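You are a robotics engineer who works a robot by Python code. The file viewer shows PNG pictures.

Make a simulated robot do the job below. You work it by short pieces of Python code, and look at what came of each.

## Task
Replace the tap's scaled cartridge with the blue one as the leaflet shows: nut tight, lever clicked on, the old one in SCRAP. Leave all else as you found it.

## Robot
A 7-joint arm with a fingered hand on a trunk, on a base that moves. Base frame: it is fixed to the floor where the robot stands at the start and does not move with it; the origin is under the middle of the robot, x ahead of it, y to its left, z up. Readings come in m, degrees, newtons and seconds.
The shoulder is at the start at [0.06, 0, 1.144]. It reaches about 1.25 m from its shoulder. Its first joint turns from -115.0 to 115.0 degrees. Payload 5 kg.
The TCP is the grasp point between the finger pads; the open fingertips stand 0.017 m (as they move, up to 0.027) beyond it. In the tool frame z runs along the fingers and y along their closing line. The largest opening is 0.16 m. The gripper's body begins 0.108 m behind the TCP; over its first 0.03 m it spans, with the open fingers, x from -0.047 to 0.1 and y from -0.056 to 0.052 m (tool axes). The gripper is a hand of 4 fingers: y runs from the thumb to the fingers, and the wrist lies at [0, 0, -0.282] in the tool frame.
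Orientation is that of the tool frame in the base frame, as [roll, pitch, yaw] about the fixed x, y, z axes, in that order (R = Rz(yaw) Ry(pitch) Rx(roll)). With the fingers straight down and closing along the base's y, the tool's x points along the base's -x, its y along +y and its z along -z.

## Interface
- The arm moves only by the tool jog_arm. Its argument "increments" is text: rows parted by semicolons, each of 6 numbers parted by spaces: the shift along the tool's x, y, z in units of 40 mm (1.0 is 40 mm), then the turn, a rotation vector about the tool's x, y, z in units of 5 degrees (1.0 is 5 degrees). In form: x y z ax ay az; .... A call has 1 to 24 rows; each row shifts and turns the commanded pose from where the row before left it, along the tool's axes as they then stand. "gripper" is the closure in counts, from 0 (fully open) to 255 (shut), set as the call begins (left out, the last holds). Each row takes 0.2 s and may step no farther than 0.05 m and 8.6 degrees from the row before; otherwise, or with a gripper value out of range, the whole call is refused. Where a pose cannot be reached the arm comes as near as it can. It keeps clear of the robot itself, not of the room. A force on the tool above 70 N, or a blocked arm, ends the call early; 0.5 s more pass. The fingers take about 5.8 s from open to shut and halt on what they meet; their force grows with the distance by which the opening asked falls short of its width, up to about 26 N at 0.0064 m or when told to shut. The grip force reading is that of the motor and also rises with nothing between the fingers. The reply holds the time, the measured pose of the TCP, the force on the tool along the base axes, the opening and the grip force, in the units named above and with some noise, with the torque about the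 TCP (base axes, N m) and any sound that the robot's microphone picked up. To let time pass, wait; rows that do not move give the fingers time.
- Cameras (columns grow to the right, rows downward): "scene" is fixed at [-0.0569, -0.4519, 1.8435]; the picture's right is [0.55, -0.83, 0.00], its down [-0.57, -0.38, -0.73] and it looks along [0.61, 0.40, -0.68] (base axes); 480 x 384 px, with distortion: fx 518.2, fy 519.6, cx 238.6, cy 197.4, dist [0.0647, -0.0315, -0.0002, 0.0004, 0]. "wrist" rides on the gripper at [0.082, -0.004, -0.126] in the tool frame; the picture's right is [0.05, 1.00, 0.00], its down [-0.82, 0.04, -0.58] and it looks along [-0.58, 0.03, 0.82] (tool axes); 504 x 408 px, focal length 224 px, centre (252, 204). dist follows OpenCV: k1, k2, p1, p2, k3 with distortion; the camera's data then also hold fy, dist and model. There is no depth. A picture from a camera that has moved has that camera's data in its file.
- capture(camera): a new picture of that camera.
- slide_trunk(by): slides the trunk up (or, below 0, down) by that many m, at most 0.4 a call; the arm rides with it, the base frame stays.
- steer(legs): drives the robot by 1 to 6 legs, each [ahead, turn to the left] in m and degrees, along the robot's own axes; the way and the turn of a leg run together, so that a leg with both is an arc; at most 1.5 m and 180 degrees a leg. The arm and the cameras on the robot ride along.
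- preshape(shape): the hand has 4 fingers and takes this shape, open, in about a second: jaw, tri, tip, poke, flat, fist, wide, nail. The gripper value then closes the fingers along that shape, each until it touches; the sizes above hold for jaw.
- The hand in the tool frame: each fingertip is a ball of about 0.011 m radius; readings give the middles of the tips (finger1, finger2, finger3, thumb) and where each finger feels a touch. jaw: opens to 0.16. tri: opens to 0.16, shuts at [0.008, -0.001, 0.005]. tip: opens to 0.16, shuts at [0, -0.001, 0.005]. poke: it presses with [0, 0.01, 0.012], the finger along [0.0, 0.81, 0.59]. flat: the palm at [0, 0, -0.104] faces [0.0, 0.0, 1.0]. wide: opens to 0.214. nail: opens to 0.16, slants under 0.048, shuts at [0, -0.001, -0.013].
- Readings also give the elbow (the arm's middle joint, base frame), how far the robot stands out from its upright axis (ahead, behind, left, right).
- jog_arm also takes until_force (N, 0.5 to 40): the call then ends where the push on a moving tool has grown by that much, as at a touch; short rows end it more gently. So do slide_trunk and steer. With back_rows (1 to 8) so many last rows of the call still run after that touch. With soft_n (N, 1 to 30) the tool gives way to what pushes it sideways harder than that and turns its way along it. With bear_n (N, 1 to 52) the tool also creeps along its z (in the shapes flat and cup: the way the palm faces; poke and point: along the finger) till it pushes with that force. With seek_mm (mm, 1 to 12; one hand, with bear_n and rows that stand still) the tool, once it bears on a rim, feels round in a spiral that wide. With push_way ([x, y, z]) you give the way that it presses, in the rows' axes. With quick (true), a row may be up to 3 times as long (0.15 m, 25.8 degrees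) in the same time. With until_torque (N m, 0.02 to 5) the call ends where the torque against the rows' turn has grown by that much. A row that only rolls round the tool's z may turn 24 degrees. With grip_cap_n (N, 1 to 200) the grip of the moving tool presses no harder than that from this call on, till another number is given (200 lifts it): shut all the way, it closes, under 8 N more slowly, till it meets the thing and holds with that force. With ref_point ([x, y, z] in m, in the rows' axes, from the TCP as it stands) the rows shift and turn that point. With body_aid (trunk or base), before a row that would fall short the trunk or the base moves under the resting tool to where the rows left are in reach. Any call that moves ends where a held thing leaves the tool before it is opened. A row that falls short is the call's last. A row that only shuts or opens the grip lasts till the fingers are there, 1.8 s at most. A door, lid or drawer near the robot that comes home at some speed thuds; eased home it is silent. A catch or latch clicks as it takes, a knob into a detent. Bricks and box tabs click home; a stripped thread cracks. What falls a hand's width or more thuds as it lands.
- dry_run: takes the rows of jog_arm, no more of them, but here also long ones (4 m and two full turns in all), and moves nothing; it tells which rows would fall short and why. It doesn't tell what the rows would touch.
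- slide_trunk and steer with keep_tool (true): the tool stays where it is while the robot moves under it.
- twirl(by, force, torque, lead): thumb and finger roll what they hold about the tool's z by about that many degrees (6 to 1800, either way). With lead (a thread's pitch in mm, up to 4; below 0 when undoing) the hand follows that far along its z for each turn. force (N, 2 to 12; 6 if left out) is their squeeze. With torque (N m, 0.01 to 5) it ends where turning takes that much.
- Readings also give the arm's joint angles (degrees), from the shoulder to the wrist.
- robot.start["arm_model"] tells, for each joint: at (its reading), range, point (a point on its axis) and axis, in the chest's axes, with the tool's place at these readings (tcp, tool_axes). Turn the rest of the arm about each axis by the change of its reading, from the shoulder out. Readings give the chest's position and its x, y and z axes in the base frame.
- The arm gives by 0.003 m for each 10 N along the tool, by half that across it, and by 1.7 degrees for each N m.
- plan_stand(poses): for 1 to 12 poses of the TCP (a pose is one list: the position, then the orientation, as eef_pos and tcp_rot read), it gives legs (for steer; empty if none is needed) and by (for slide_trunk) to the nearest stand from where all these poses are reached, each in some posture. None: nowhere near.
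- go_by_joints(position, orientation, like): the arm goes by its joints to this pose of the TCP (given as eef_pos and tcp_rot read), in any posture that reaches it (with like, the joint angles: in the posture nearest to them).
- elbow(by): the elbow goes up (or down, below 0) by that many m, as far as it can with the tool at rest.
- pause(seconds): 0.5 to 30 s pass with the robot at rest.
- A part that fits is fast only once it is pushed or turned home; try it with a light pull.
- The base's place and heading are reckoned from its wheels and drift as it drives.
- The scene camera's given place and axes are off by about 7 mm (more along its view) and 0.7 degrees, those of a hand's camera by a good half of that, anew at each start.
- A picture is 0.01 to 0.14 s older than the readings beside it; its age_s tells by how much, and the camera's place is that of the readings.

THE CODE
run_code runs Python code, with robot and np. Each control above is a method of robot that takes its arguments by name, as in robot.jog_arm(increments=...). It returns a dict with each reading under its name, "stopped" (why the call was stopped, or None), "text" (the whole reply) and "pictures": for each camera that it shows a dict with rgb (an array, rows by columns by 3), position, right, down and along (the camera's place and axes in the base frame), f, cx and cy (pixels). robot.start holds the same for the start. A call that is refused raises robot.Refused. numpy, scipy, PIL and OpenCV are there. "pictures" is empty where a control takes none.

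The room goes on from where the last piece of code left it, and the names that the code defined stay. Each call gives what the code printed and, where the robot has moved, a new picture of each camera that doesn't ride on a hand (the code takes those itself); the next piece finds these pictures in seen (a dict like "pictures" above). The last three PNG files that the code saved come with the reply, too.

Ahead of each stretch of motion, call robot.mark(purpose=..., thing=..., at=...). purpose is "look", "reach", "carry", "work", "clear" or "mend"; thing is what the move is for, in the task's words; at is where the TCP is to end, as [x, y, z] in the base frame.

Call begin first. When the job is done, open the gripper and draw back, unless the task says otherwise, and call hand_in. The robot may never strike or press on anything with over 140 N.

Request:
begin()

```text
The code runs in /workdir/runs/start0.
time_s: 0.0
eef_pos: [0.6789, 0.2849, 1.1303]
tcp_rot: [180.0, -0.1, -180.0]
force: [-0.1, 0.0, 0.8]
ft_torque: [0.01, 0.0, 0.0]
width: 0.1598
gripper_force: 0.1
shape: jaw
fingertips: [[0.0304, 0.0905, 0.0076], [0.0005, 0.0893, 0.0074], [-0.0304, 0.0907, 0.0071], [0.0006, -0.0923, 0.0043]]
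joint angles: [-15.7, 25.4, 12.2, 91.5, -5.8, 63.8, -60.7]
elbow: [0.2981, 0.079, 1.5798]
trunk travel left (down, up): [-0.499, 0.491]
robot x, y, heading: [0.0005, 0.0014, -0.2]
stands out: [0.743, 0.31, 0.387, 0.35]
chest position: [0.0002, -0.0004, 1.1437]
chest axes: [[1.0, 0.0, -0.0001], [0.0, 1.0, -0.0002], [0.0001, 0.0002, 1.0]]
at 0 s; pictures: scene
```

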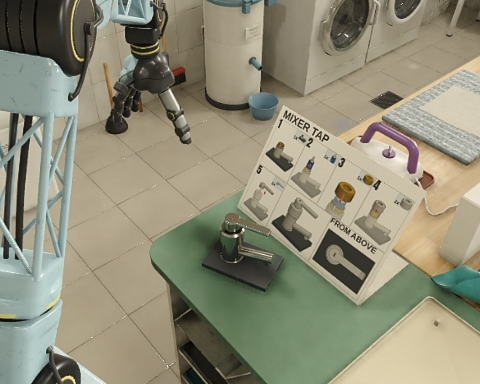

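```python
from PIL import Image
import cv2, json
print({k:v for k,v in robot.start.items() if k not in('pictures','text')})
s=robot.capture(camera='scene'); w=robot.capture(camera='wrist')
print(s['text']); print(w['text'])
S=s['pictures']['scene']; W=w['pictures']['wrist']
print({k:v for k,v in S.items() if k!='rgb'}); print({k:v for k,v in W.items() if k!='rgb'})
def save(a,name,sc=2,box=None):
    im=Image.fromarray(np.asarray(a).astype(np.uint8))
    if box: im=im.crop(box)
    im=im.resize((int(im.width*sc),int(im.height*sc)),Image.LANCZOS); im.save(name)
save(S['rgb'],'s.png',2.5); save(S['rgb'],'leaf.png',5,(190,95,430,315)); save(W['rgb'],'w.png',2)
```

```text
{'stopped': None, 'time_s': 0.0, 'eef_pos': [0.6789, 0.2849, 1.1303], 'tcp_rot': [180.0, -0.1, -180.0], 'force': [-0.1, 0.0, 0.8], 'ft_torque': [0.01, 0.0, 0.0], 'width': 0.1598, 'gripper_force': 0.1, 'shape': 'jaw', 'fingertips': [[0.0304, 0.0905, 0.0076], [0.0005, 0.0893, 0.0074], [-0.0304, 0.0907, 0.0071], [0.0006, -0.0923, 0.0043]], 'joint angles': [-15.7, 25.4, 12.2, 91.5, -5.8, 63.8, -60.7], 'elbow': [0.2981, 0.079, 1.5798], 'trunk travel left (down, up)': [-0.499, 0.491], 'robot x, y, heading': [0.0005, 0.0014, -0.2], 'stands out': [0.743, 0.31, 0.387, 0.35], 'chest position': [0.0002, -0.0004, 1.1437], 'chest axes': [[1.0, 0.0, -0.0001], [0.0, 1.0, -0.0002], [0.0001, 0.0002, 1.0]], 'arm_model': {'at': [-15.73, 25.35, 12.18, 91.46, -5.8, 63.81, -60.67], 'range': [[-112.0, 112.0], [-18.0, 155.0], [-147.0, 147.0], [2.0, 147.0], [-164.0, 164.0], [-115.0, 115.0], [-172.0, 172.0]], 'point': [[0.0599, -0.0002, -0.0999], [0.0599, -0.0002, 0.0001], [0.1216, 0.0172, 0.1354], [0.2999, 0.0768, 0.4332], [0.4339, 0.1471, 0.4067], [0.6791, 0.2848, 0.2684], [0.6791, 0.2847, 0.1984]], 'axis': [[0.0001, 0.0002, -1.0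], [-0.271, 0.9626, 0.0001], [0.4121, 0.1159, 0.9038], [-0.4484, 0.8892, 0.0904], [0.7824, 0.4394, -0.4413], [-0.4898, 0.8718, -0.0003], [0.0002, -0.0002, -1.0]], 'slides': [False, False, False, False, False, False, False], 'tcp': [0.6791, 0.2847, -0.0133], 'tool_axes': [[-1.0, 0.0001, -0.0002], [0.0001, 1.0, -0.0002], [0.0002, -0.0002, -1.0]]}}
taken
taken
{'position': array([-0.0569, -0.4519,  1.8435]), 'right': array([ 0.5537, -0.8327,  0.    ]), 'down': array([-0.5681, -0.3777, -0.7311]), 'along': array([ 0.6088,  0.4048, -0.6823]), 'f': 518.2, 'cx': 238.6, 'cy': 197.4, 'fy': 519.6, 'dist': array([ 0.0647, -0.0315, -0.0002,  0.0004,  0.    ]), 'model': 'radial', 'age_s': 0.097}
{'position': array([0.5978, 0.2808, 1.2554]), 'right': array([-5.070e-02,  9.987e-01,  7.000e-04]), 'down': array([0.8147, 0.0409, 0.5785]), 'along': array([ 0.5777,  0.0299, -0.8157]), 'f': 224.0, 'cx': 252.0, 'cy': 204.0, 'age_s': 0.091}
at 0 s; pictures: s.png, leaf.png, w.png
```

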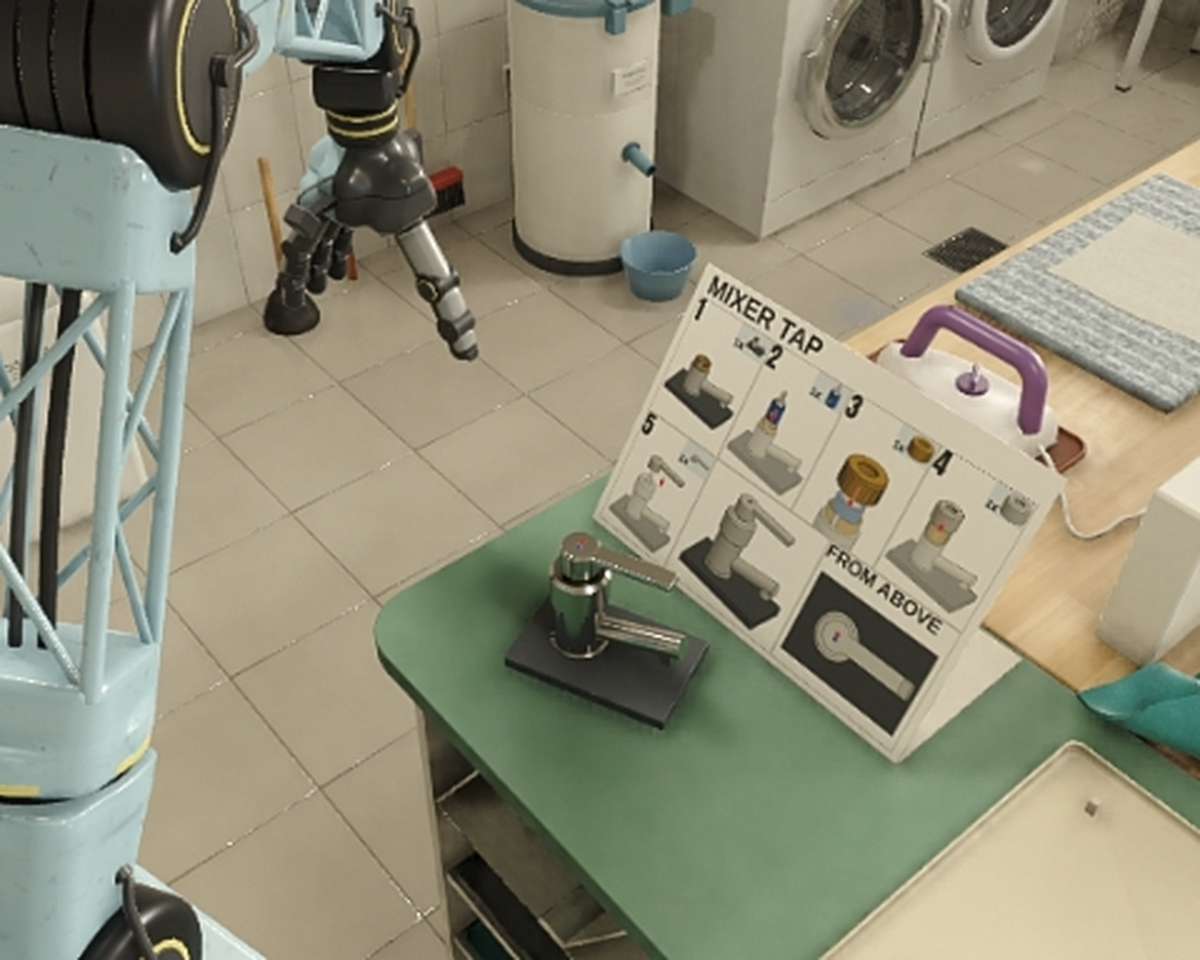

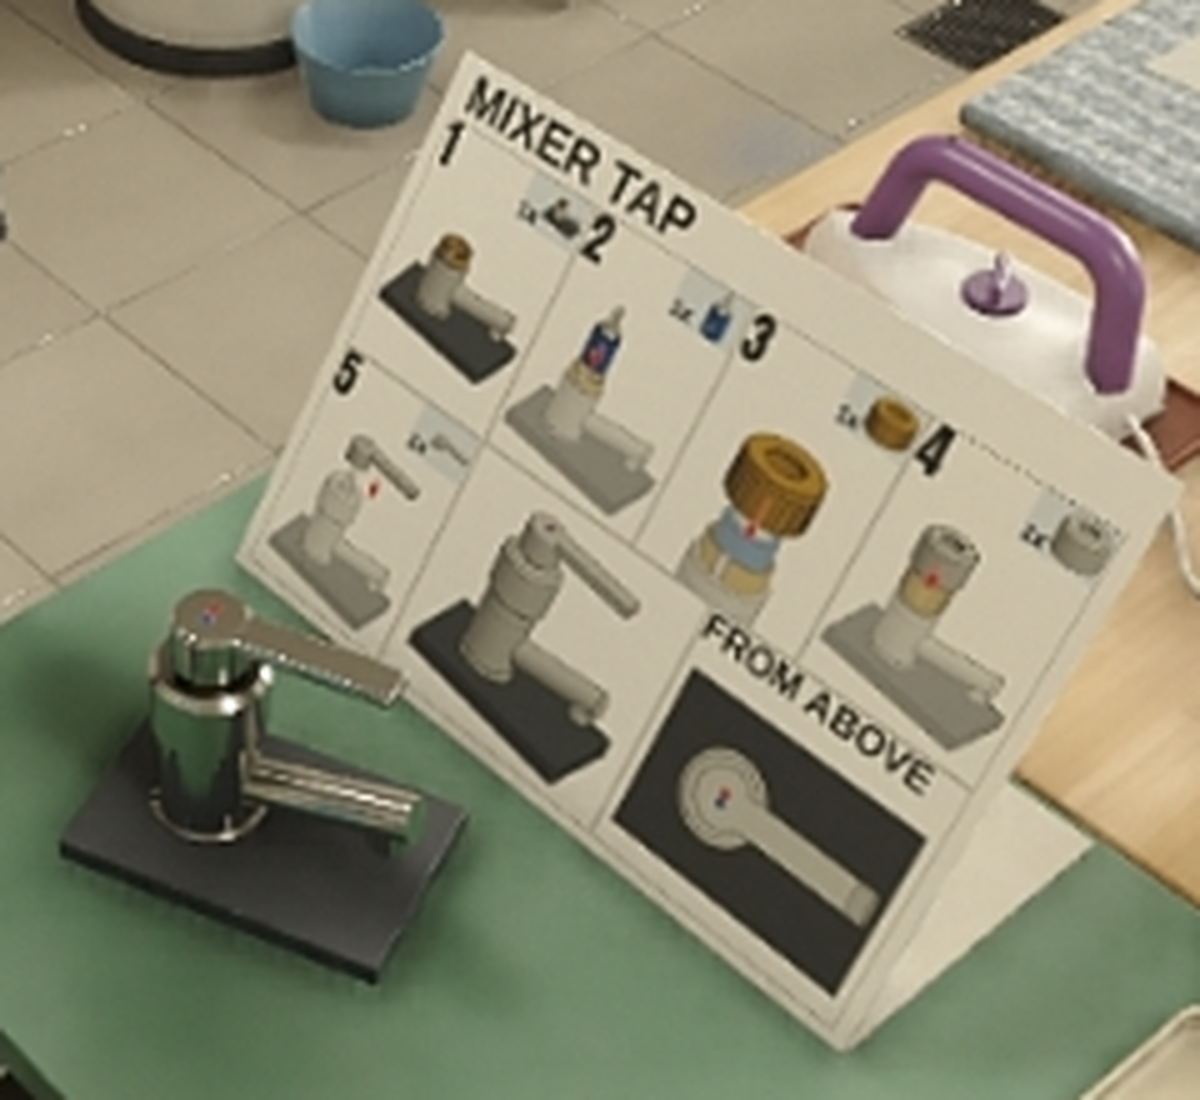

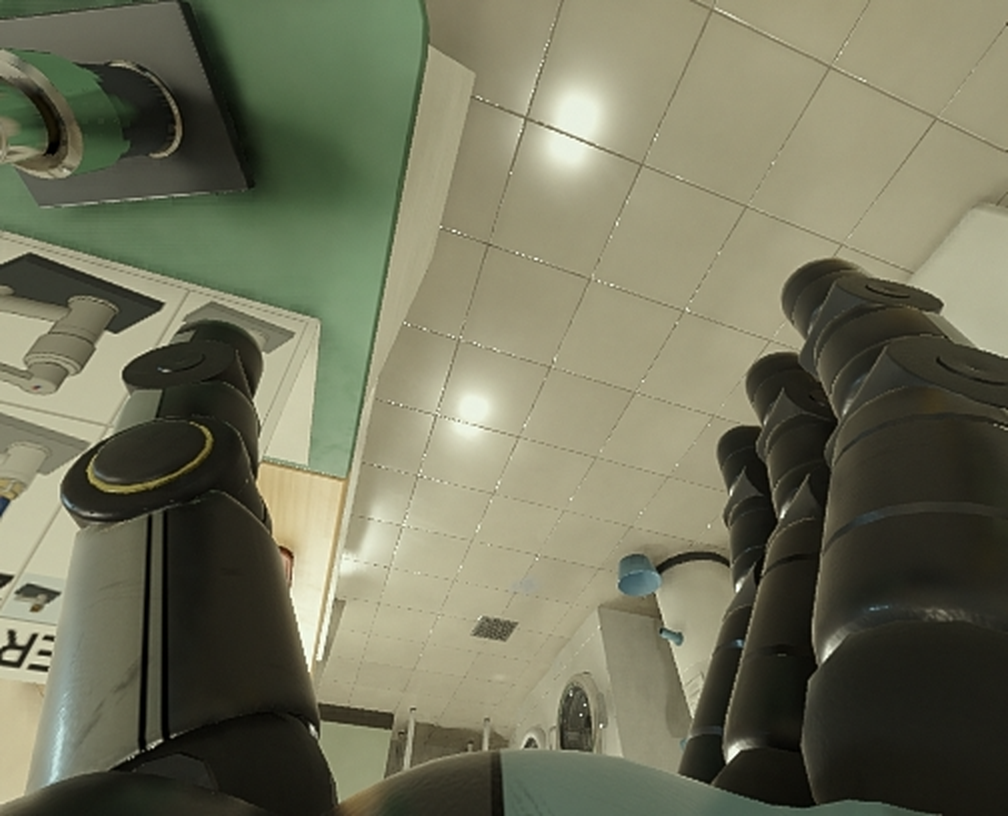

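```python
from scipy.spatial.transform import Rotation as Rot
def ray(P,u,v):
    if 'dist' in P and P['dist'] is not None:
        K=np.array([[P['f'],0,P['cx']],[0,P.get('fy',P['f']),P['cy']],[0,0,1.]])
        x,y=cv2.undistortPoints(np.array([[[u,v]]],float),K,np.array(P['dist'],float))[0,0]
    else: x,y=(u-P['cx'])/P['f'],(v-P['cy'])/P['f']
    d=x*np.array(P['right'])+y*np.array(P['down'])+np.array(P['along'])
    return np.array(P['position'],float),d/np.linalg.norm(d)
def onz(P,u,v,z):
    o,d=ray(P,u,v); return o+d*(z-o[2])/d[2]
def tri(*obs):
    A=np.zeros((3,3));b=np.zeros(3);rs=[ray(*o) for o in obs]
    for o,d in rs:
        M=np.eye(3)-np.outer(d,d);A+=M;b+=M@o
    p=np.linalg.solve(A,b)
    return p,[round(float(np.linalg.norm(np.cross(p-o,d))),4) for o,d in rs]
def proj(P,p):
    q=np.asarray(p,float)-P['position']; x,y,z=q@P['right'],q@P['down'],q@P['along']; x=x/z;y=y/z
    if 'dist' in P:
        k1,k2,p1,p2,k3=P['dist']; r2=x*x+y*y; k=1+k1*r2+k2*r2*r2
        x,y=x*k+2*p1*x*y+p2*(r2+2*x*x),y*k+p1*(r2+2*y*y)+2*p2*x*y
    return np.stack([P['cx']+P['f']*x,P['cy']+P.get('fy',P['f'])*y],-1)
np.set_printoptions(precision=4,suppress=True)
print('leaf corner',tri((S,593/2.5,517/2.5),(W,318/2,320/2)))
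print('plate corner',tri((S,505/2.5,657/2.5),(W,183/2,0/2)))
for z in (0.85,0.9,0.92):
  print(z,[onz(S,u/2.5,v/2.5,z) for u,v in [(505,664),(662,728),(708,648),(580,640),(593,520),(897,765),(1020,660),(1075,745),(825,958),(1092,808),(385,610),(650,958)]])
save(S['rgb'],'tap.png',10,(195,200,295,300))
```

```text
leaf corner (array([0.7852, 0.1135, 0.8609]), [0.0011, 0.0011])
plate corner (array([0.5645, 0.0718, 0.8722]), [0.004, 0.004])
0.85 [array([0.5754, 0.0767, 0.85  ]), array([ 0.5953, -0.0921,  0.85  ]), array([ 0.7038, -0.0794,  0.85  ]), array([0.6417, 0.0325, 0.85  ]), array([0.792 , 0.1171, 0.85  ]), array([ 0.6796, -0.2919,  0.85  ]), array([ 0.8608, -0.3409,  0.85  ]), array([ 0.7915, -0.418 ,  0.85  ]), array([ 0.4753, -0.3194,  0.85  ]), array([ 0.7336, -0.4522,  0.85  ]), array([0.5646, 0.2213, 0.85  ]), array([ 0.3966, -0.2022,  0.85  ])]
0.9 [array([0.5436, 0.0501, 0.9   ]), array([ 0.5625, -0.1102,  0.9   ]), array([ 0.6655, -0.0981,  0.9   ]), array([0.6066, 0.0081, 0.9   ]), array([0.7492, 0.0885, 0.9   ]), array([ 0.6425, -0.2999,  0.9   ]), array([ 0.8146, -0.3465,  0.9   ]), array([ 0.7488, -0.4197,  0.9   ]), array([ 0.4485, -0.3261,  0.9   ]), array([ 0.6938, -0.4522,  0.9   ]), array([0.5333, 0.1874, 0.9   ]), array([ 0.3737, -0.2148,  0.9   ])]
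0.92 [array([0.5309, 0.0395, 0.92  ]), array([ 0.5494, -0.1175,  0.92  ]), array([ 0.6502, -0.1056,  0.92  ]), array([ 0.5925, -0.0016,  0.92  ]), array([0.7322, 0.0771, 0.92  ]), array([ 0.6277, -0.3032,  0.92  ]), array([ 0.7961, -0.3487,  0.92  ]), array([ 0.7317, -0.4204,  0.92  ]), array([ 0.4378, -0.3288,  0.92  ]), array([ 0.6779, -0.4522,  0.92  ]), array([0.5208, 0.1739, 0.92  ]), array([ 0.3646, -0.2198,  0.92  ])]
at 0 s; pictures: tap.png
```

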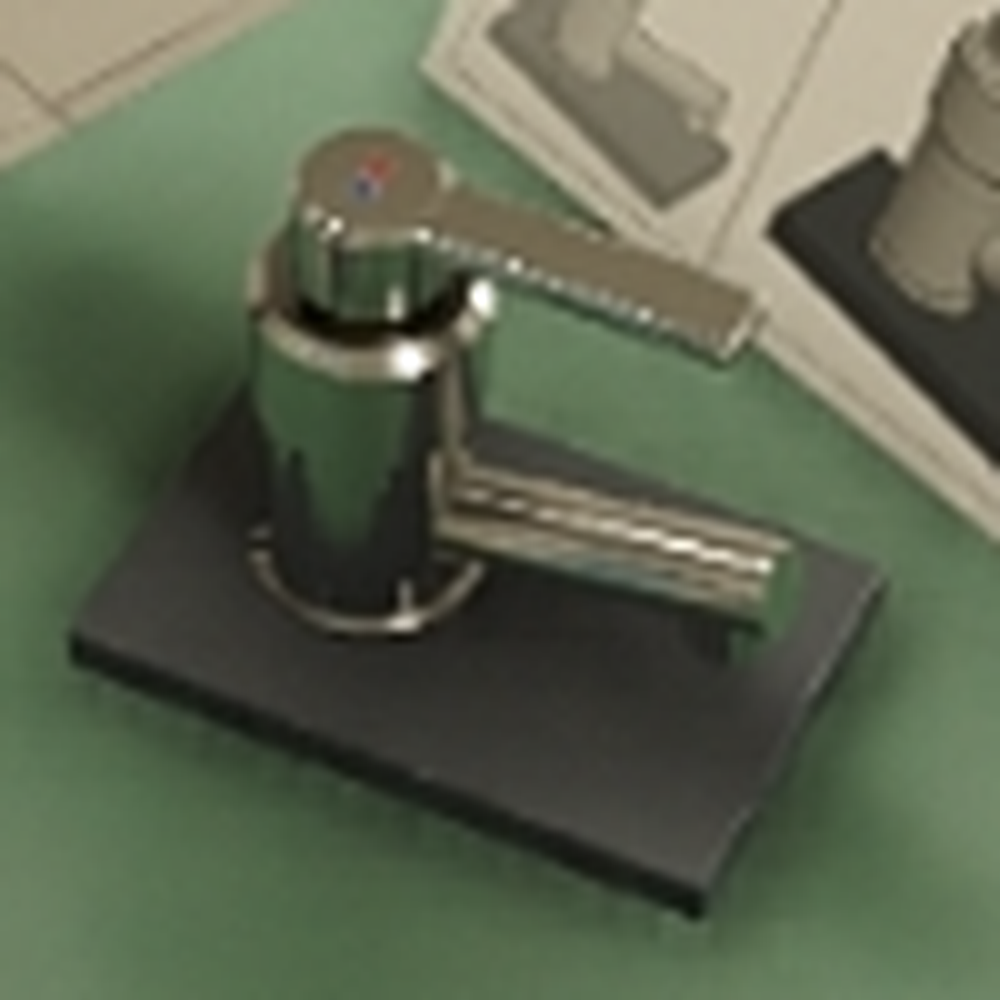

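```python
o,d=ray(S,232.2,218); 
b=onz(S,232,254,0.873); print('base',b)
t=np.linalg.norm(b[:2]-o[:2])/np.linalg.norm(d[:2]); print('top',o+d*t)
for z in (1.05,1.08,1.1,1.13): print(z,onz(S,708/2.5,262/2.5,z),onz(S,1065/2.5,478/2.5,z))
last=robot.start
def RM(r): return Rot.from_euler('xyz',r,degrees=True)
def down(yaw): return RM([180,0,yaw])   # tool x points along heading yaw
def pose(r=None):
    r=r or last
    return np.array(r['eef_pos'],float),RM(r['tcp_rot'])
cmd=[*pose()]
def rows_from(p,R,poses):
    out=[]
    for q,Q in poses:
        dp=R.inv().apply(q-p)/0.04; dr=np.degrees((R.inv()*Q).as_rotvec())/5
        out.append(' '.join('%.4f'%x for x in (*dp,*dr))); p,R=q,Q
    return '; '.join(out)
def path(p,R,wps,step=0.04,astep=7.5,ease=True,blend=0.03,nmin=1):
    # dense polyline through waypoints, corners rounded, resampled with ease in/out
    P=[p]+[np.array(w[0],float) for w in wps]; Q=[R]+[w[1] for w in wps]
    L=[max(np.linalg.norm(P[i+1]-P[i])/step,np.degrees((Q[i].inv()*Q[i+1]).magnitude())/astep,1e-6) for i in range(len(wps))]
    c=np.r_[0,np.cumsum(L)]; T=c[-1]
    def at(s):
        s=min(max(s,0),T); i=min(np.searchsorted(c,s,side='right')-1,len(L)-1); f=(s-c[i])/L[i]
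        return P[i]+(P[i+1]-P[i])*f, Q[i]*Rot.from_rotvec((Q[i].inv()*Q[i+1]).as_rotvec()*f)
    n=max(nmin,int(np.ceil(T)))
    while True:
        wv=np.ones(n)
        if ease and n>=3:
            wv[0]=0.5; wv[-1]=0.4
            if n>=6: wv[-2]=0.75
        if T/wv.sum()<=1.0001: break
        n+=1
    ss=np.cumsum(wv)/wv.sum()*T
    out=[]
    for s in ss:
        q,Qs=at(s); h=min(blend/step,s,T-s)
        if h>1e-6: q=np.mean([at(s+e)[0] for e in np.linspace(-h,h,9)],0)
        out.append((q,Qs))
    return out
KEYS=('time_s','eef_pos','tcp_rot','force','ft_torque','width','gripper_force','joint angles','stopped')
def show(r,full=False):
    if full: print(r['text']); return
    skip=('pictures','text','elbow','trunk travel left (down, up)','robot x, y, heading','stands out','chest position','chest axes','shape')
    print({k:v for k,v in r.items() if k not in skip})
def run(poses,quiet=False,**kw):
    global last
    for i in range(0,len(poses),24):
        ch=poses[i:i+24]
        r=robot.jog_arm(increments=rows_from(cmd[0],cmd[1],ch),**kw); last=r
        if r['stopped'] or any(k in kw for k in('bear_n','soft_n','seek_mm')):
            cmd[0],cmd[1]=pose(r)
            if r['stopped']: break
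        else: cmd[0],cmd[1]=ch[-1]
    if not quiet: show(r)
    return r
def go(*wps,step=0.04,astep=7.5,ease=True,blend=0.03,nmin=1,**kw):
    return run(path(cmd[0],cmd[1],wps,step,astep,ease,blend,nmin),**kw)
def dry(*wps):
    r=robot.dry_run(increments=rows_from(cmd[0],cmd[1],[(np.array(p,float),R) for p,R in wps])); print(r['text'])
pics={}
def wcap(name,sc=2,rot=False):
    P=robot.capture(camera='wrist')['pictures']['wrist']; pics[name]=P; save(P['rgb'],name+'.png',sc); return P
def scap(name):
    P=robot.capture(camera='scene')['pictures']['scene']; pics[name]=P; return P
print(down(180).as_matrix(), down(97).as_matrix())
dry(([0.63,0.12,1.14],down(140)),([0.627,0.02,1.12],down(97)),([0.627,0.02,0.99],down(97)),([0.6,-0.45,0.9],down(97)))
```

```text
base [0.6308 0.0249 0.873 ]
top [0.6317 0.0236 0.9982]
1.05 [1.031  0.1234 1.05  ] [ 0.902  -0.3216  1.05  ]
1.08 [0.9899 0.1016 1.08  ] [ 0.8658 -0.3266  1.08  ]
1.1 [0.9625 0.0871 1.1   ] [ 0.8416 -0.3298  1.1   ]
1.13 [0.9213 0.0654 1.13  ] [ 0.8053 -0.3348  1.13  ]
[[-1.  0.  0.]
 [ 0.  1.  0.]
 [ 0.  0. -1.]] [[-0.1219  0.9925  0.    ]
 [ 0.9925  0.1219  0.    ]
 [ 0.      0.     -1.    ]]
every row is in reach
fingertips at the last pose, as now bent (base frame): [[0.686, -0.409, 0.893], [0.69, -0.439, 0.893], [0.694, -0.469, 0.893], [0.509, -0.461, 0.896]]
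at 0 s; pictures: scene
```

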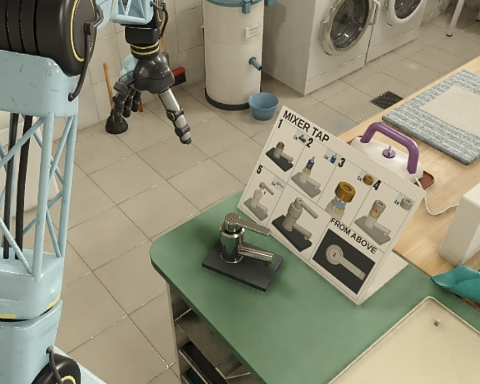

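```python
robot.mark(purpose='reach',thing='lever',at=[0.63,0.024,0.99])
r=go(([0.632,0.035,1.12],down(110)))
P=wcap('w1')
save(np.rot90(P['rgb'],2),'w1r.png',2.5)
```

```text
{'stopped': None, 'time_s': 2.9, 'eef_pos': [0.631, 0.0356, 1.1198], 'tcp_rot': [179.9, 0.1, 110.0], 'force': [0.2, 0.2, 0.3], 'ft_torque': [-0.01, 0.03, 0.01], 'width': 0.1598, 'gripper_force': 0.1, 'fingertips': [[0.0307, 0.0903, 0.0063], [0.0006, 0.09, 0.0059], [-0.0302, 0.0901, 0.0063], [0.0006, -0.0923, 0.0043]], 'joint angles': [-7.2, 14.1, -4.2, 109.1, 1.2, 56.7, -17.6], "joints allow a turn about the tool's z of": [200.0, -160.0]}
at 3 s; pictures: scene, w1.png, w1r.png
```

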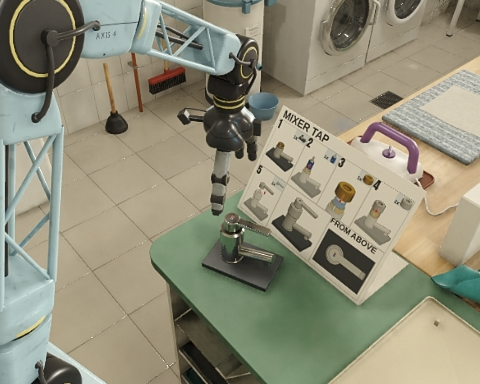

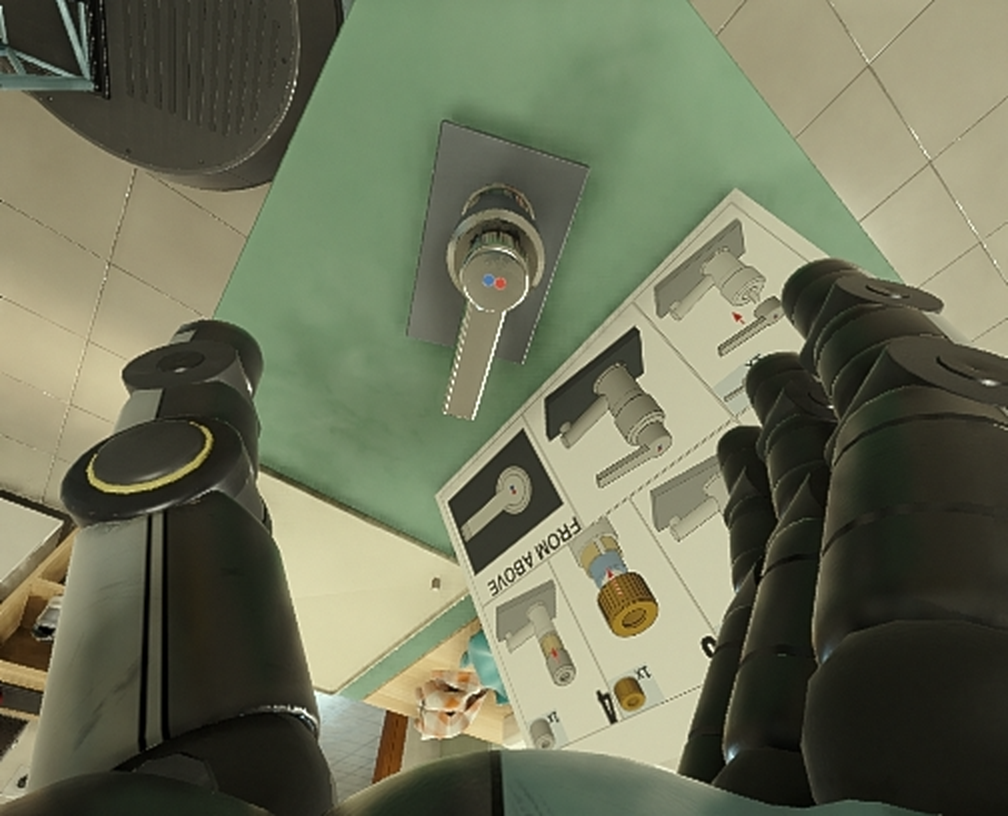

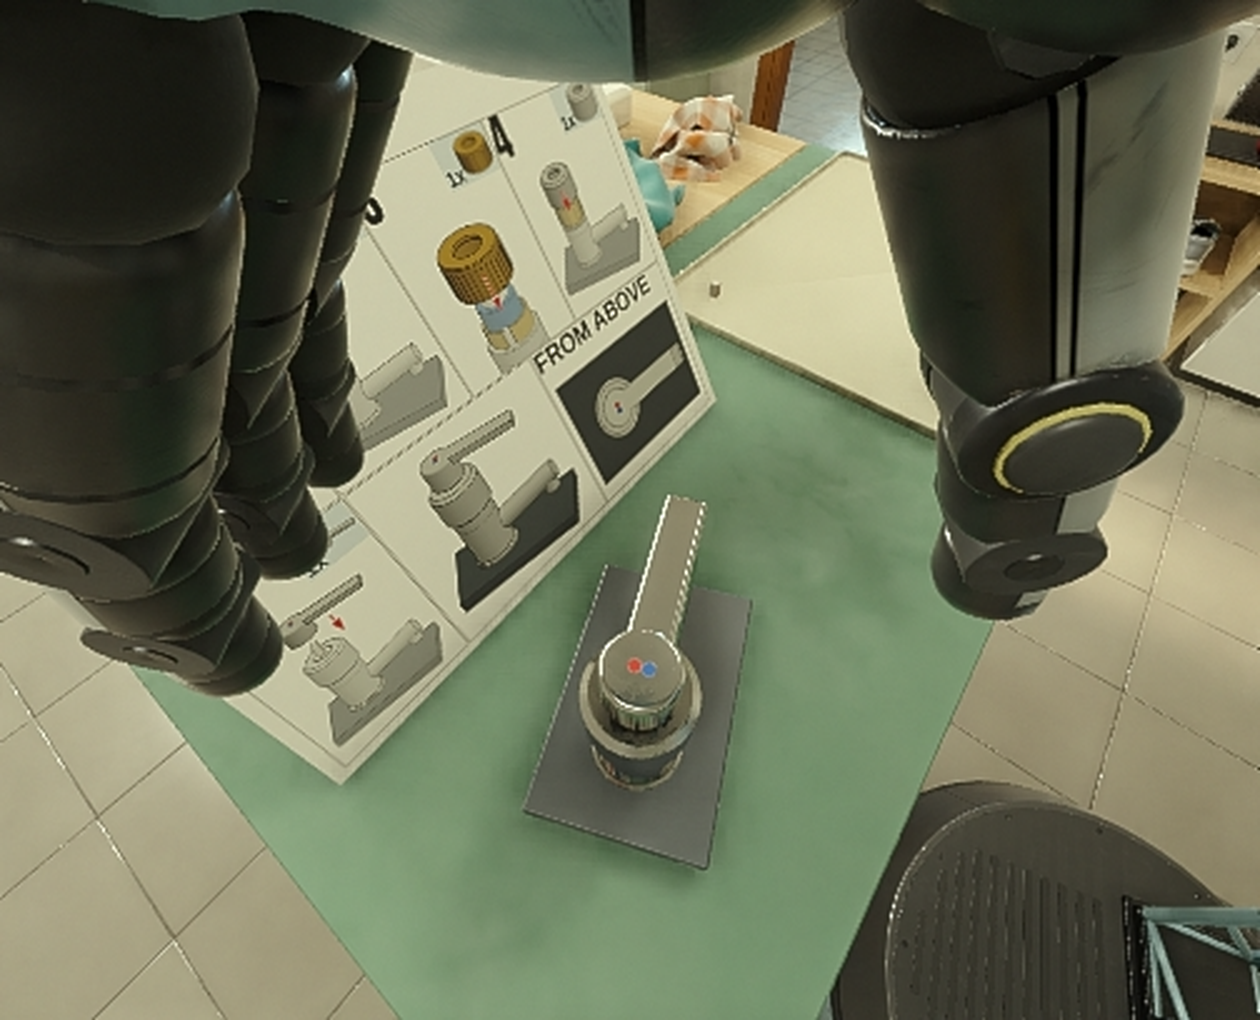

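```python
P=pics['w1']
save(P['rgb'],'a.png',7,(190,50,310,220))
save(np.rot90(P['rgb'][90:390,210:410],2),'b.png',4)
save(seen['scene']['rgb'],'c.png',5,(140,70,300,300))
print(tri((S,232.2,218),(P,247,141)))
print(tri((S,202,263.3),(P,222,60.5)),tri((S,265,288.5),(P,203.5,167)),tri((S,283.5,257.5),(P,262,181.5)))
print(tri((W,125,94),(P,294,83)), tri((W,159,160),(P,367.5,94)))
```

```text
(array([0.6329, 0.0265, 0.9945]), [0.0018, 0.0018])
(array([0.5715, 0.0766, 0.8623]), [0.0029, 0.0029]) (array([ 0.5918, -0.0935,  0.8647]), [0.0007, 0.0007]) (array([ 0.7044, -0.0809,  0.8584]), [0.0017, 0.0017])
(array([0.6699, 0.0953, 0.8896]), [0.0035, 0.0035]) (array([0.7754, 0.1243, 0.887 ]), [0.0034, 0.0034])
at 3 s; pictures: a.png, b.png, c.png
```

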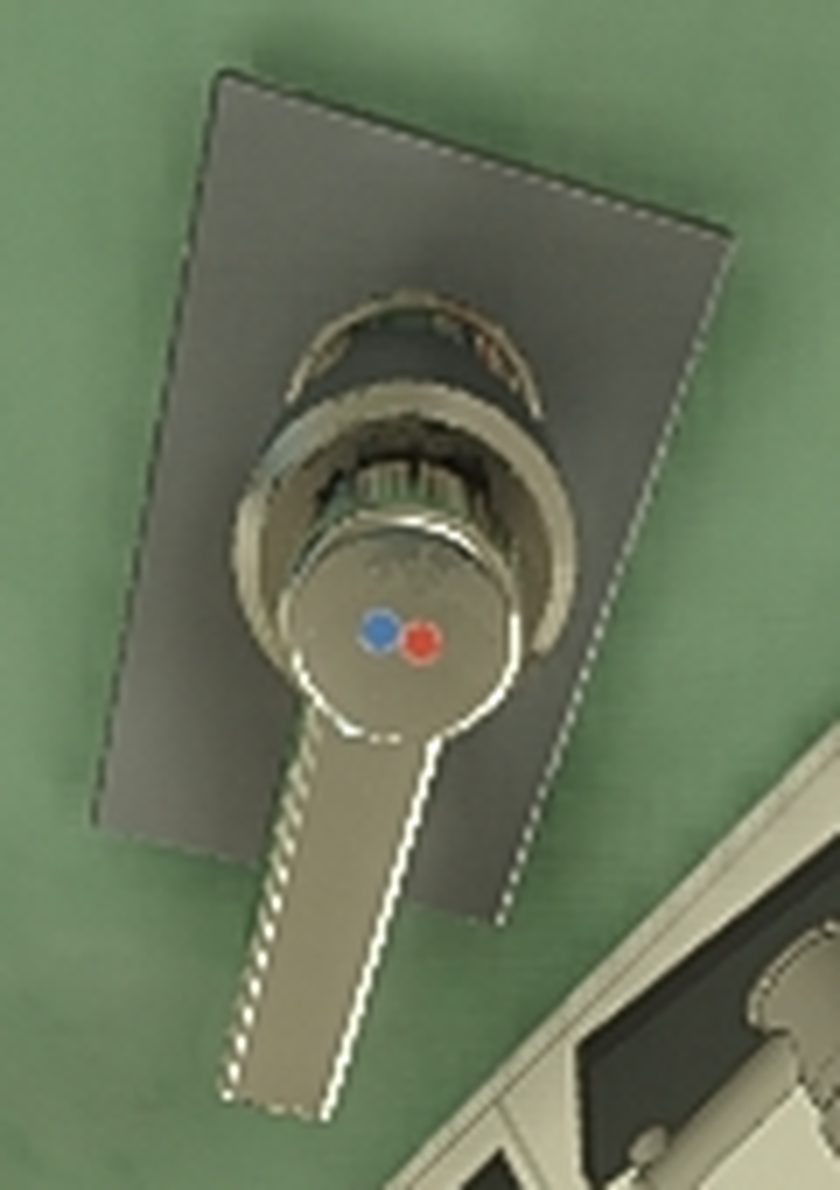

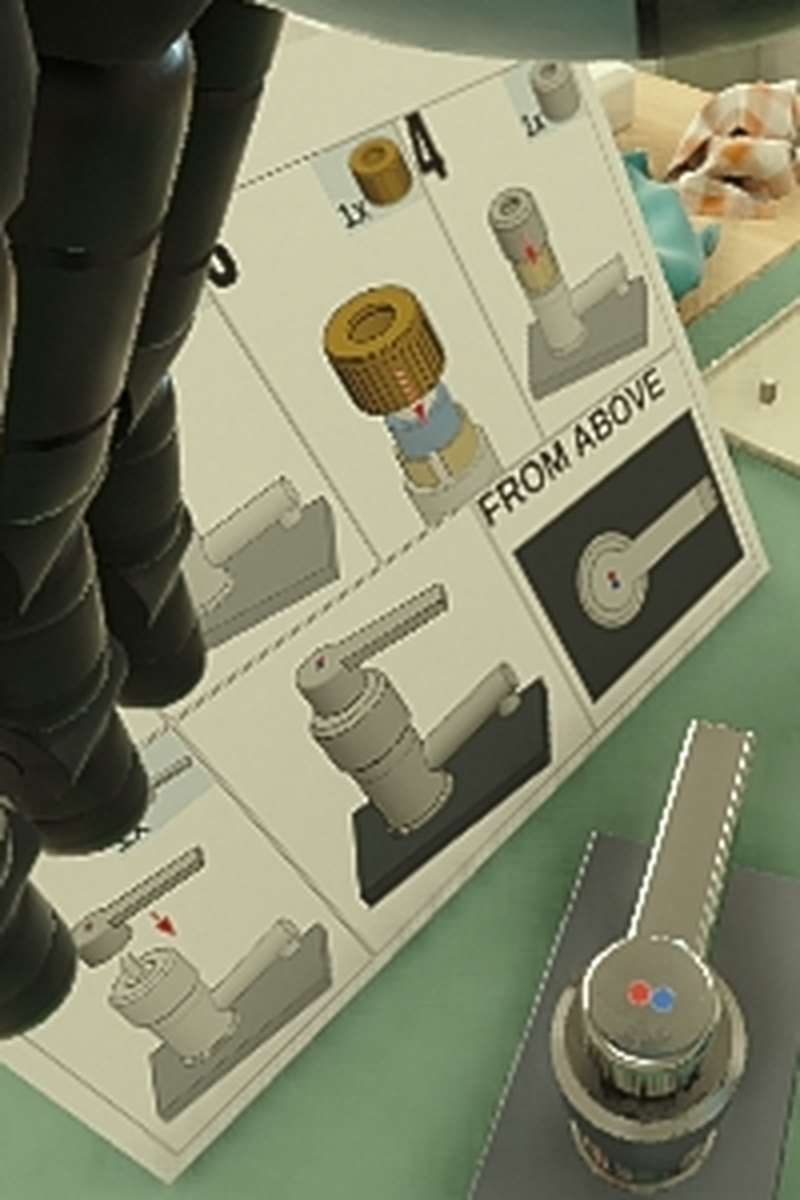

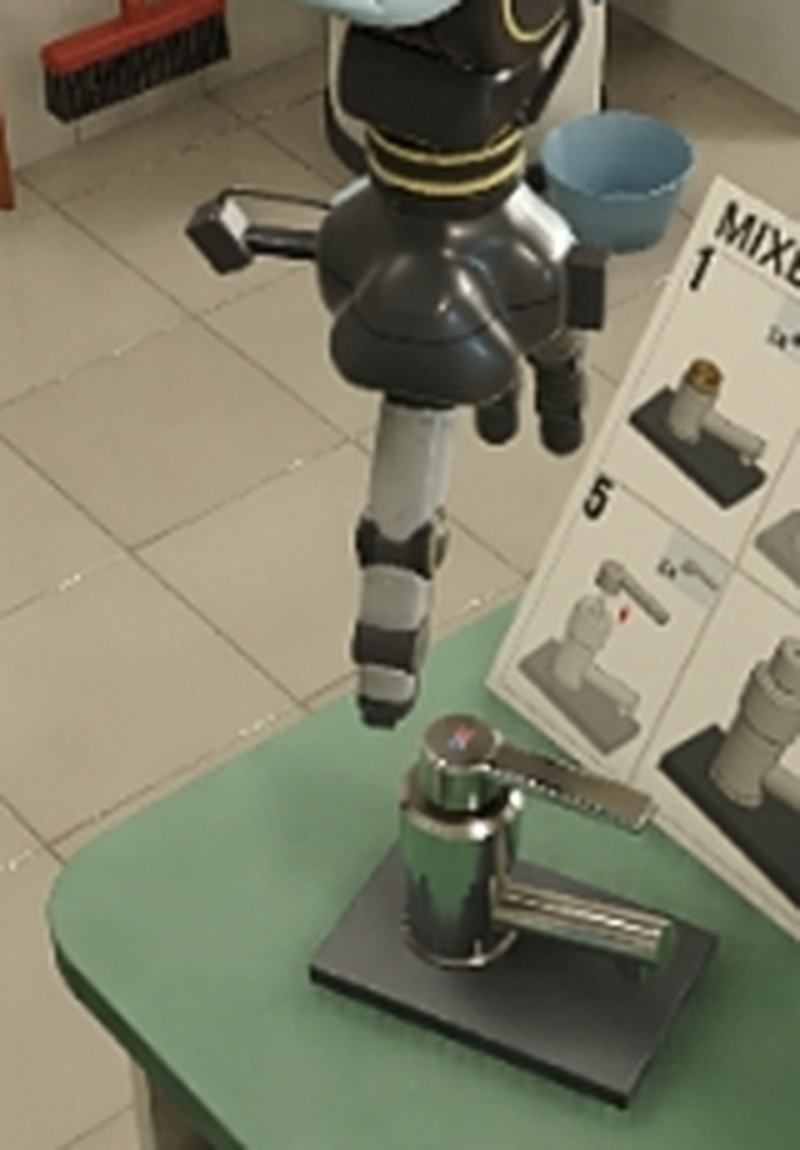

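```python
def G(w): return int(round(255*(1-w/0.16)))
r=robot.preshape(shape='tip'); show(r)
r=go(([0.633,0.026,1.045],down(96.6)),gripper=G(0.065),nmin=12)
P=wcap('w2')
save(np.rot90(P['rgb'],2),'w2r.png',2.5)
```

```text
{'stopped': None, 'time_s': 3.8, 'eef_pos': [0.6311, 0.0357, 1.1198], 'tcp_rot': [179.9, 0.1, 110.1], 'force': [-0.7, -0.7, 0.3], 'ft_torque': [0.01, -0.03, -0.01], 'width': 0.1598, 'gripper_force': 0.0, 'fingertips': [[0.0297, 0.1205, -0.0116], [0.0006, 0.09, 0.0059], [-0.0298, 0.1211, -0.0109], [-0.0001, -0.0932, 0.0044]], 'joint angles': [-7.2, 14.1, -4.2, 109.1, 1.2, 56.7, -17.6]}
{'stopped': None, 'time_s': 6.7, 'eef_pos': [0.6339, 0.0269, 1.044], 'tcp_rot': [-180.0, 0.0, 96.7], 'force': [-0.1, 0.3, 0.2], 'ft_torque': [0.0, -0.02, -0.02], 'width': 0.0649, 'gripper_force': 0.0, 'fingertips': [[0.0306, 0.1252, -0.0153], [0.0002, 0.0415, 0.006], [-0.0298, 0.1232, -0.0131], [0.0005, -0.0461, 0.0043]], 'joint angles': [-7.8, 19.0, -6.2, 113.0, 2.9, 48.1, -6.7], "joints allow a turn about the tool's z of": [230.0, -220.0]}
at 7 s; pictures: scene, w2.png, w2r.png
```

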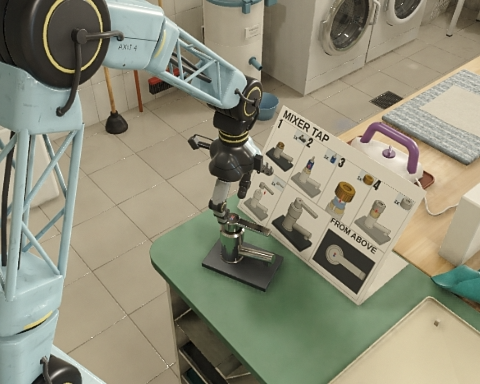

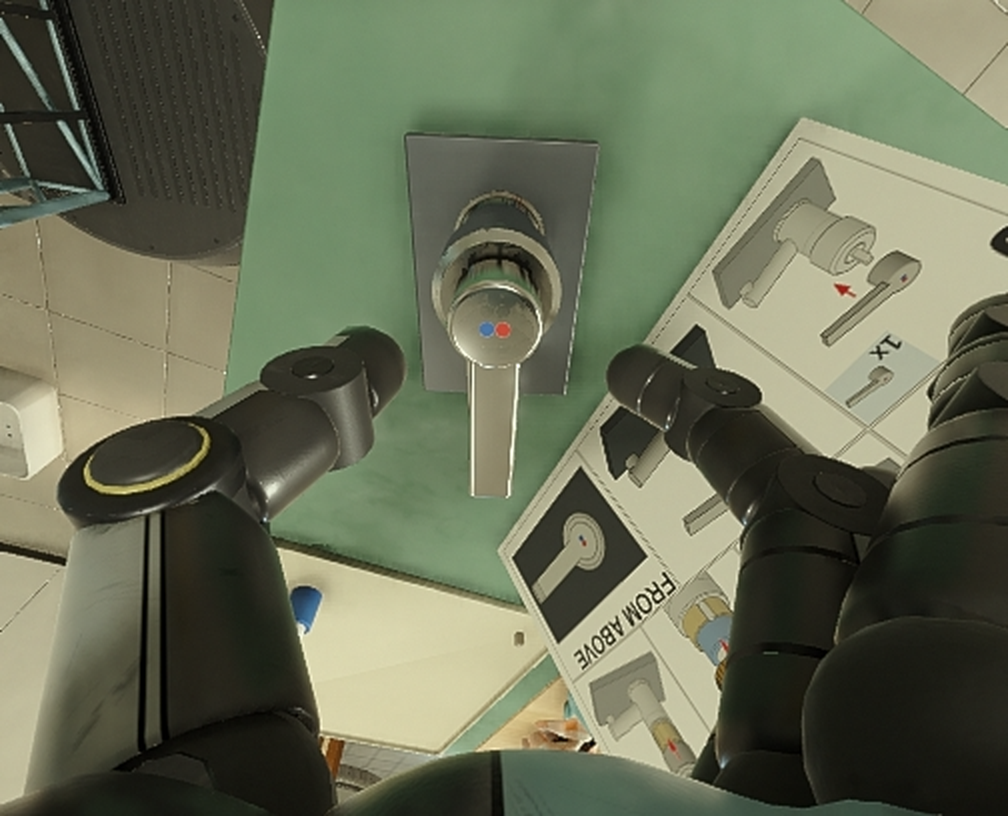

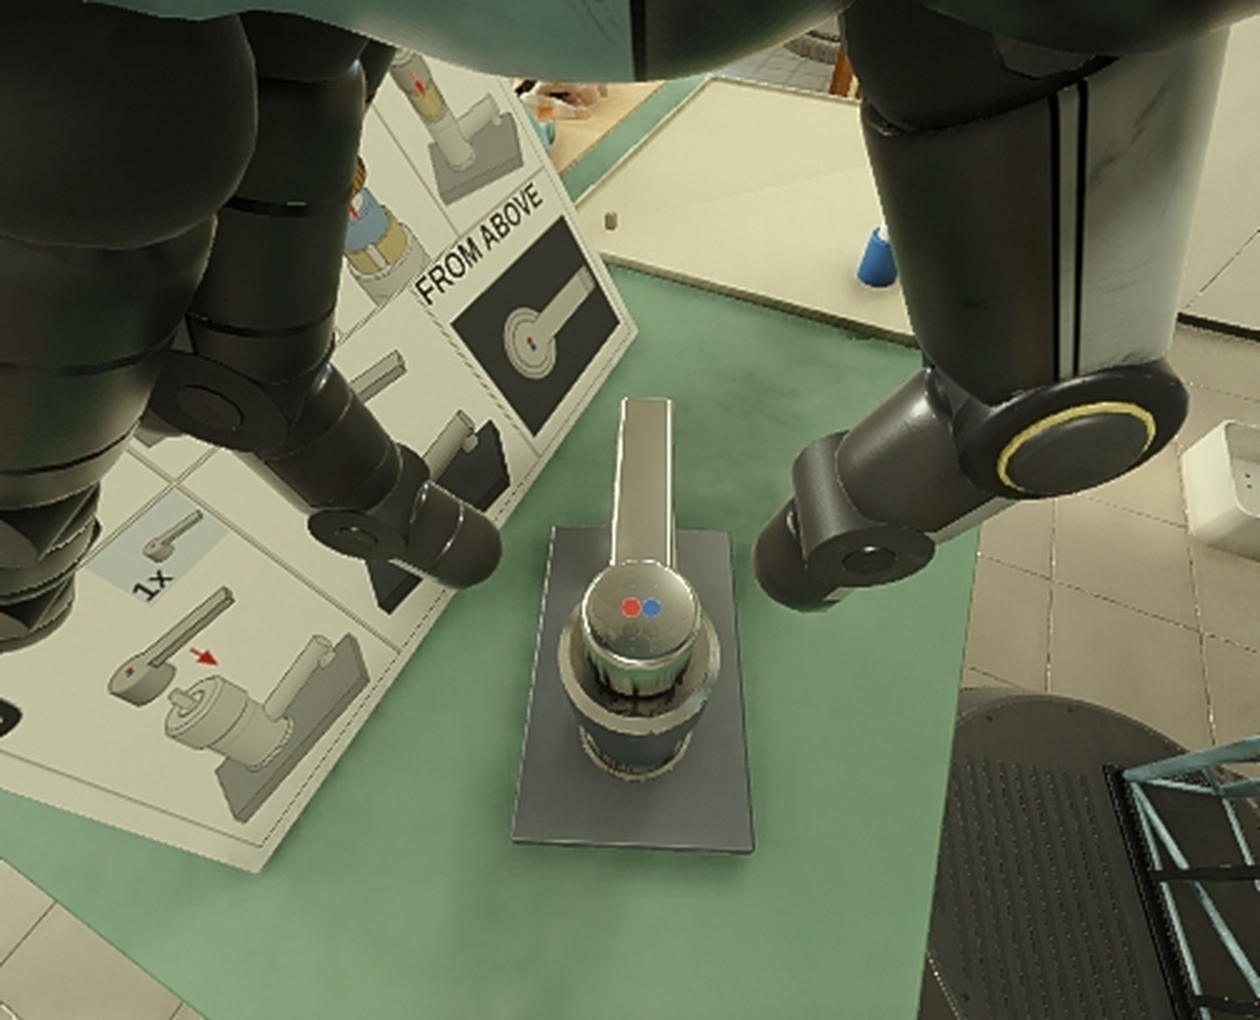

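```python
from PIL import ImageDraw
pics['w0']=W; pics['s0']=S
def tiles(items,name,h=10,sc=12,cols=5):
    n=len(items); rows=(n+cols-1)//cols; sz=2*h*sc
    out=Image.new('RGB',(cols*sz,rows*sz))
    for i,(k,lab,u,v) in enumerate(items):
        u0,v0=int(round(u))-h,int(round(v))-h
        im=Image.fromarray(pics[k]['rgb']).crop((u0,v0,u0+2*h,v0+2*h)).resize((sz,sz),Image.BICUBIC)
        d=ImageDraw.Draw(im); x,y=(u-u0)*sc,(v-v0)*sc
        d.line((x-5,y,x+5,y),fill=(255,0,255)); d.line((x,y-5,x,y+5),fill=(255,0,255)); d.text((2,2),f'{k} {lab} {u:.1f},{v:.1f}',fill=(255,255,0))
        out.paste(im,((i%cols)*sz,(i//cols)*sz))
    out.save(name)
obs=[('s0','A',202,263.3),('w0','A',91,0.5),('w1','A',221.3,60.8),('w2','A',202.5,67),
('w0','B',124.5,94),('w1','B',295,84),('w2','B',299.5,72),
('s0','C',265,289),('w1','C',203.4,168),('w2','C',212,195.5),
('s0','D',283.7,257.5),('w1','D',261.7,182.3),('w2','D',282.5,197.3),
('s0','L1',237.2,206.7),('w0','L1',159,160),('w1','L1',367.5,94),('w2','L1',400.7,59),
('s0','L2',357.5,305),('w1','L2',217.5,247.7),('w2','L2',248.7,275.5),
('s0','red',232.7,216.6),('w1','red',250,141.6),('w2','red',251.5,165),
('s0','blue',231.4,218.6),('w1','blue',244.3,140),('w2','blue',243.4,164.8),
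('s0','E1',267.8,235.8),('w1','E1',222,207),('w2','E1',234.8,248),
('s0','E2',271,229.8),('w1','E2',237,209.8),('w2','E2',255.2,248.5),
('s0','peg',436.8,322),('w1','peg',218,294.5),('w2','peg',259.5,322)]
tiles(obs[:20],'a.png'); tiles(obs[20:],'b.png')
save(pics['w2']['rgb'],'c.png',6,(150,80,350,230))
```

```text
at 7 s; pictures: a.png, b.png, c.png
```

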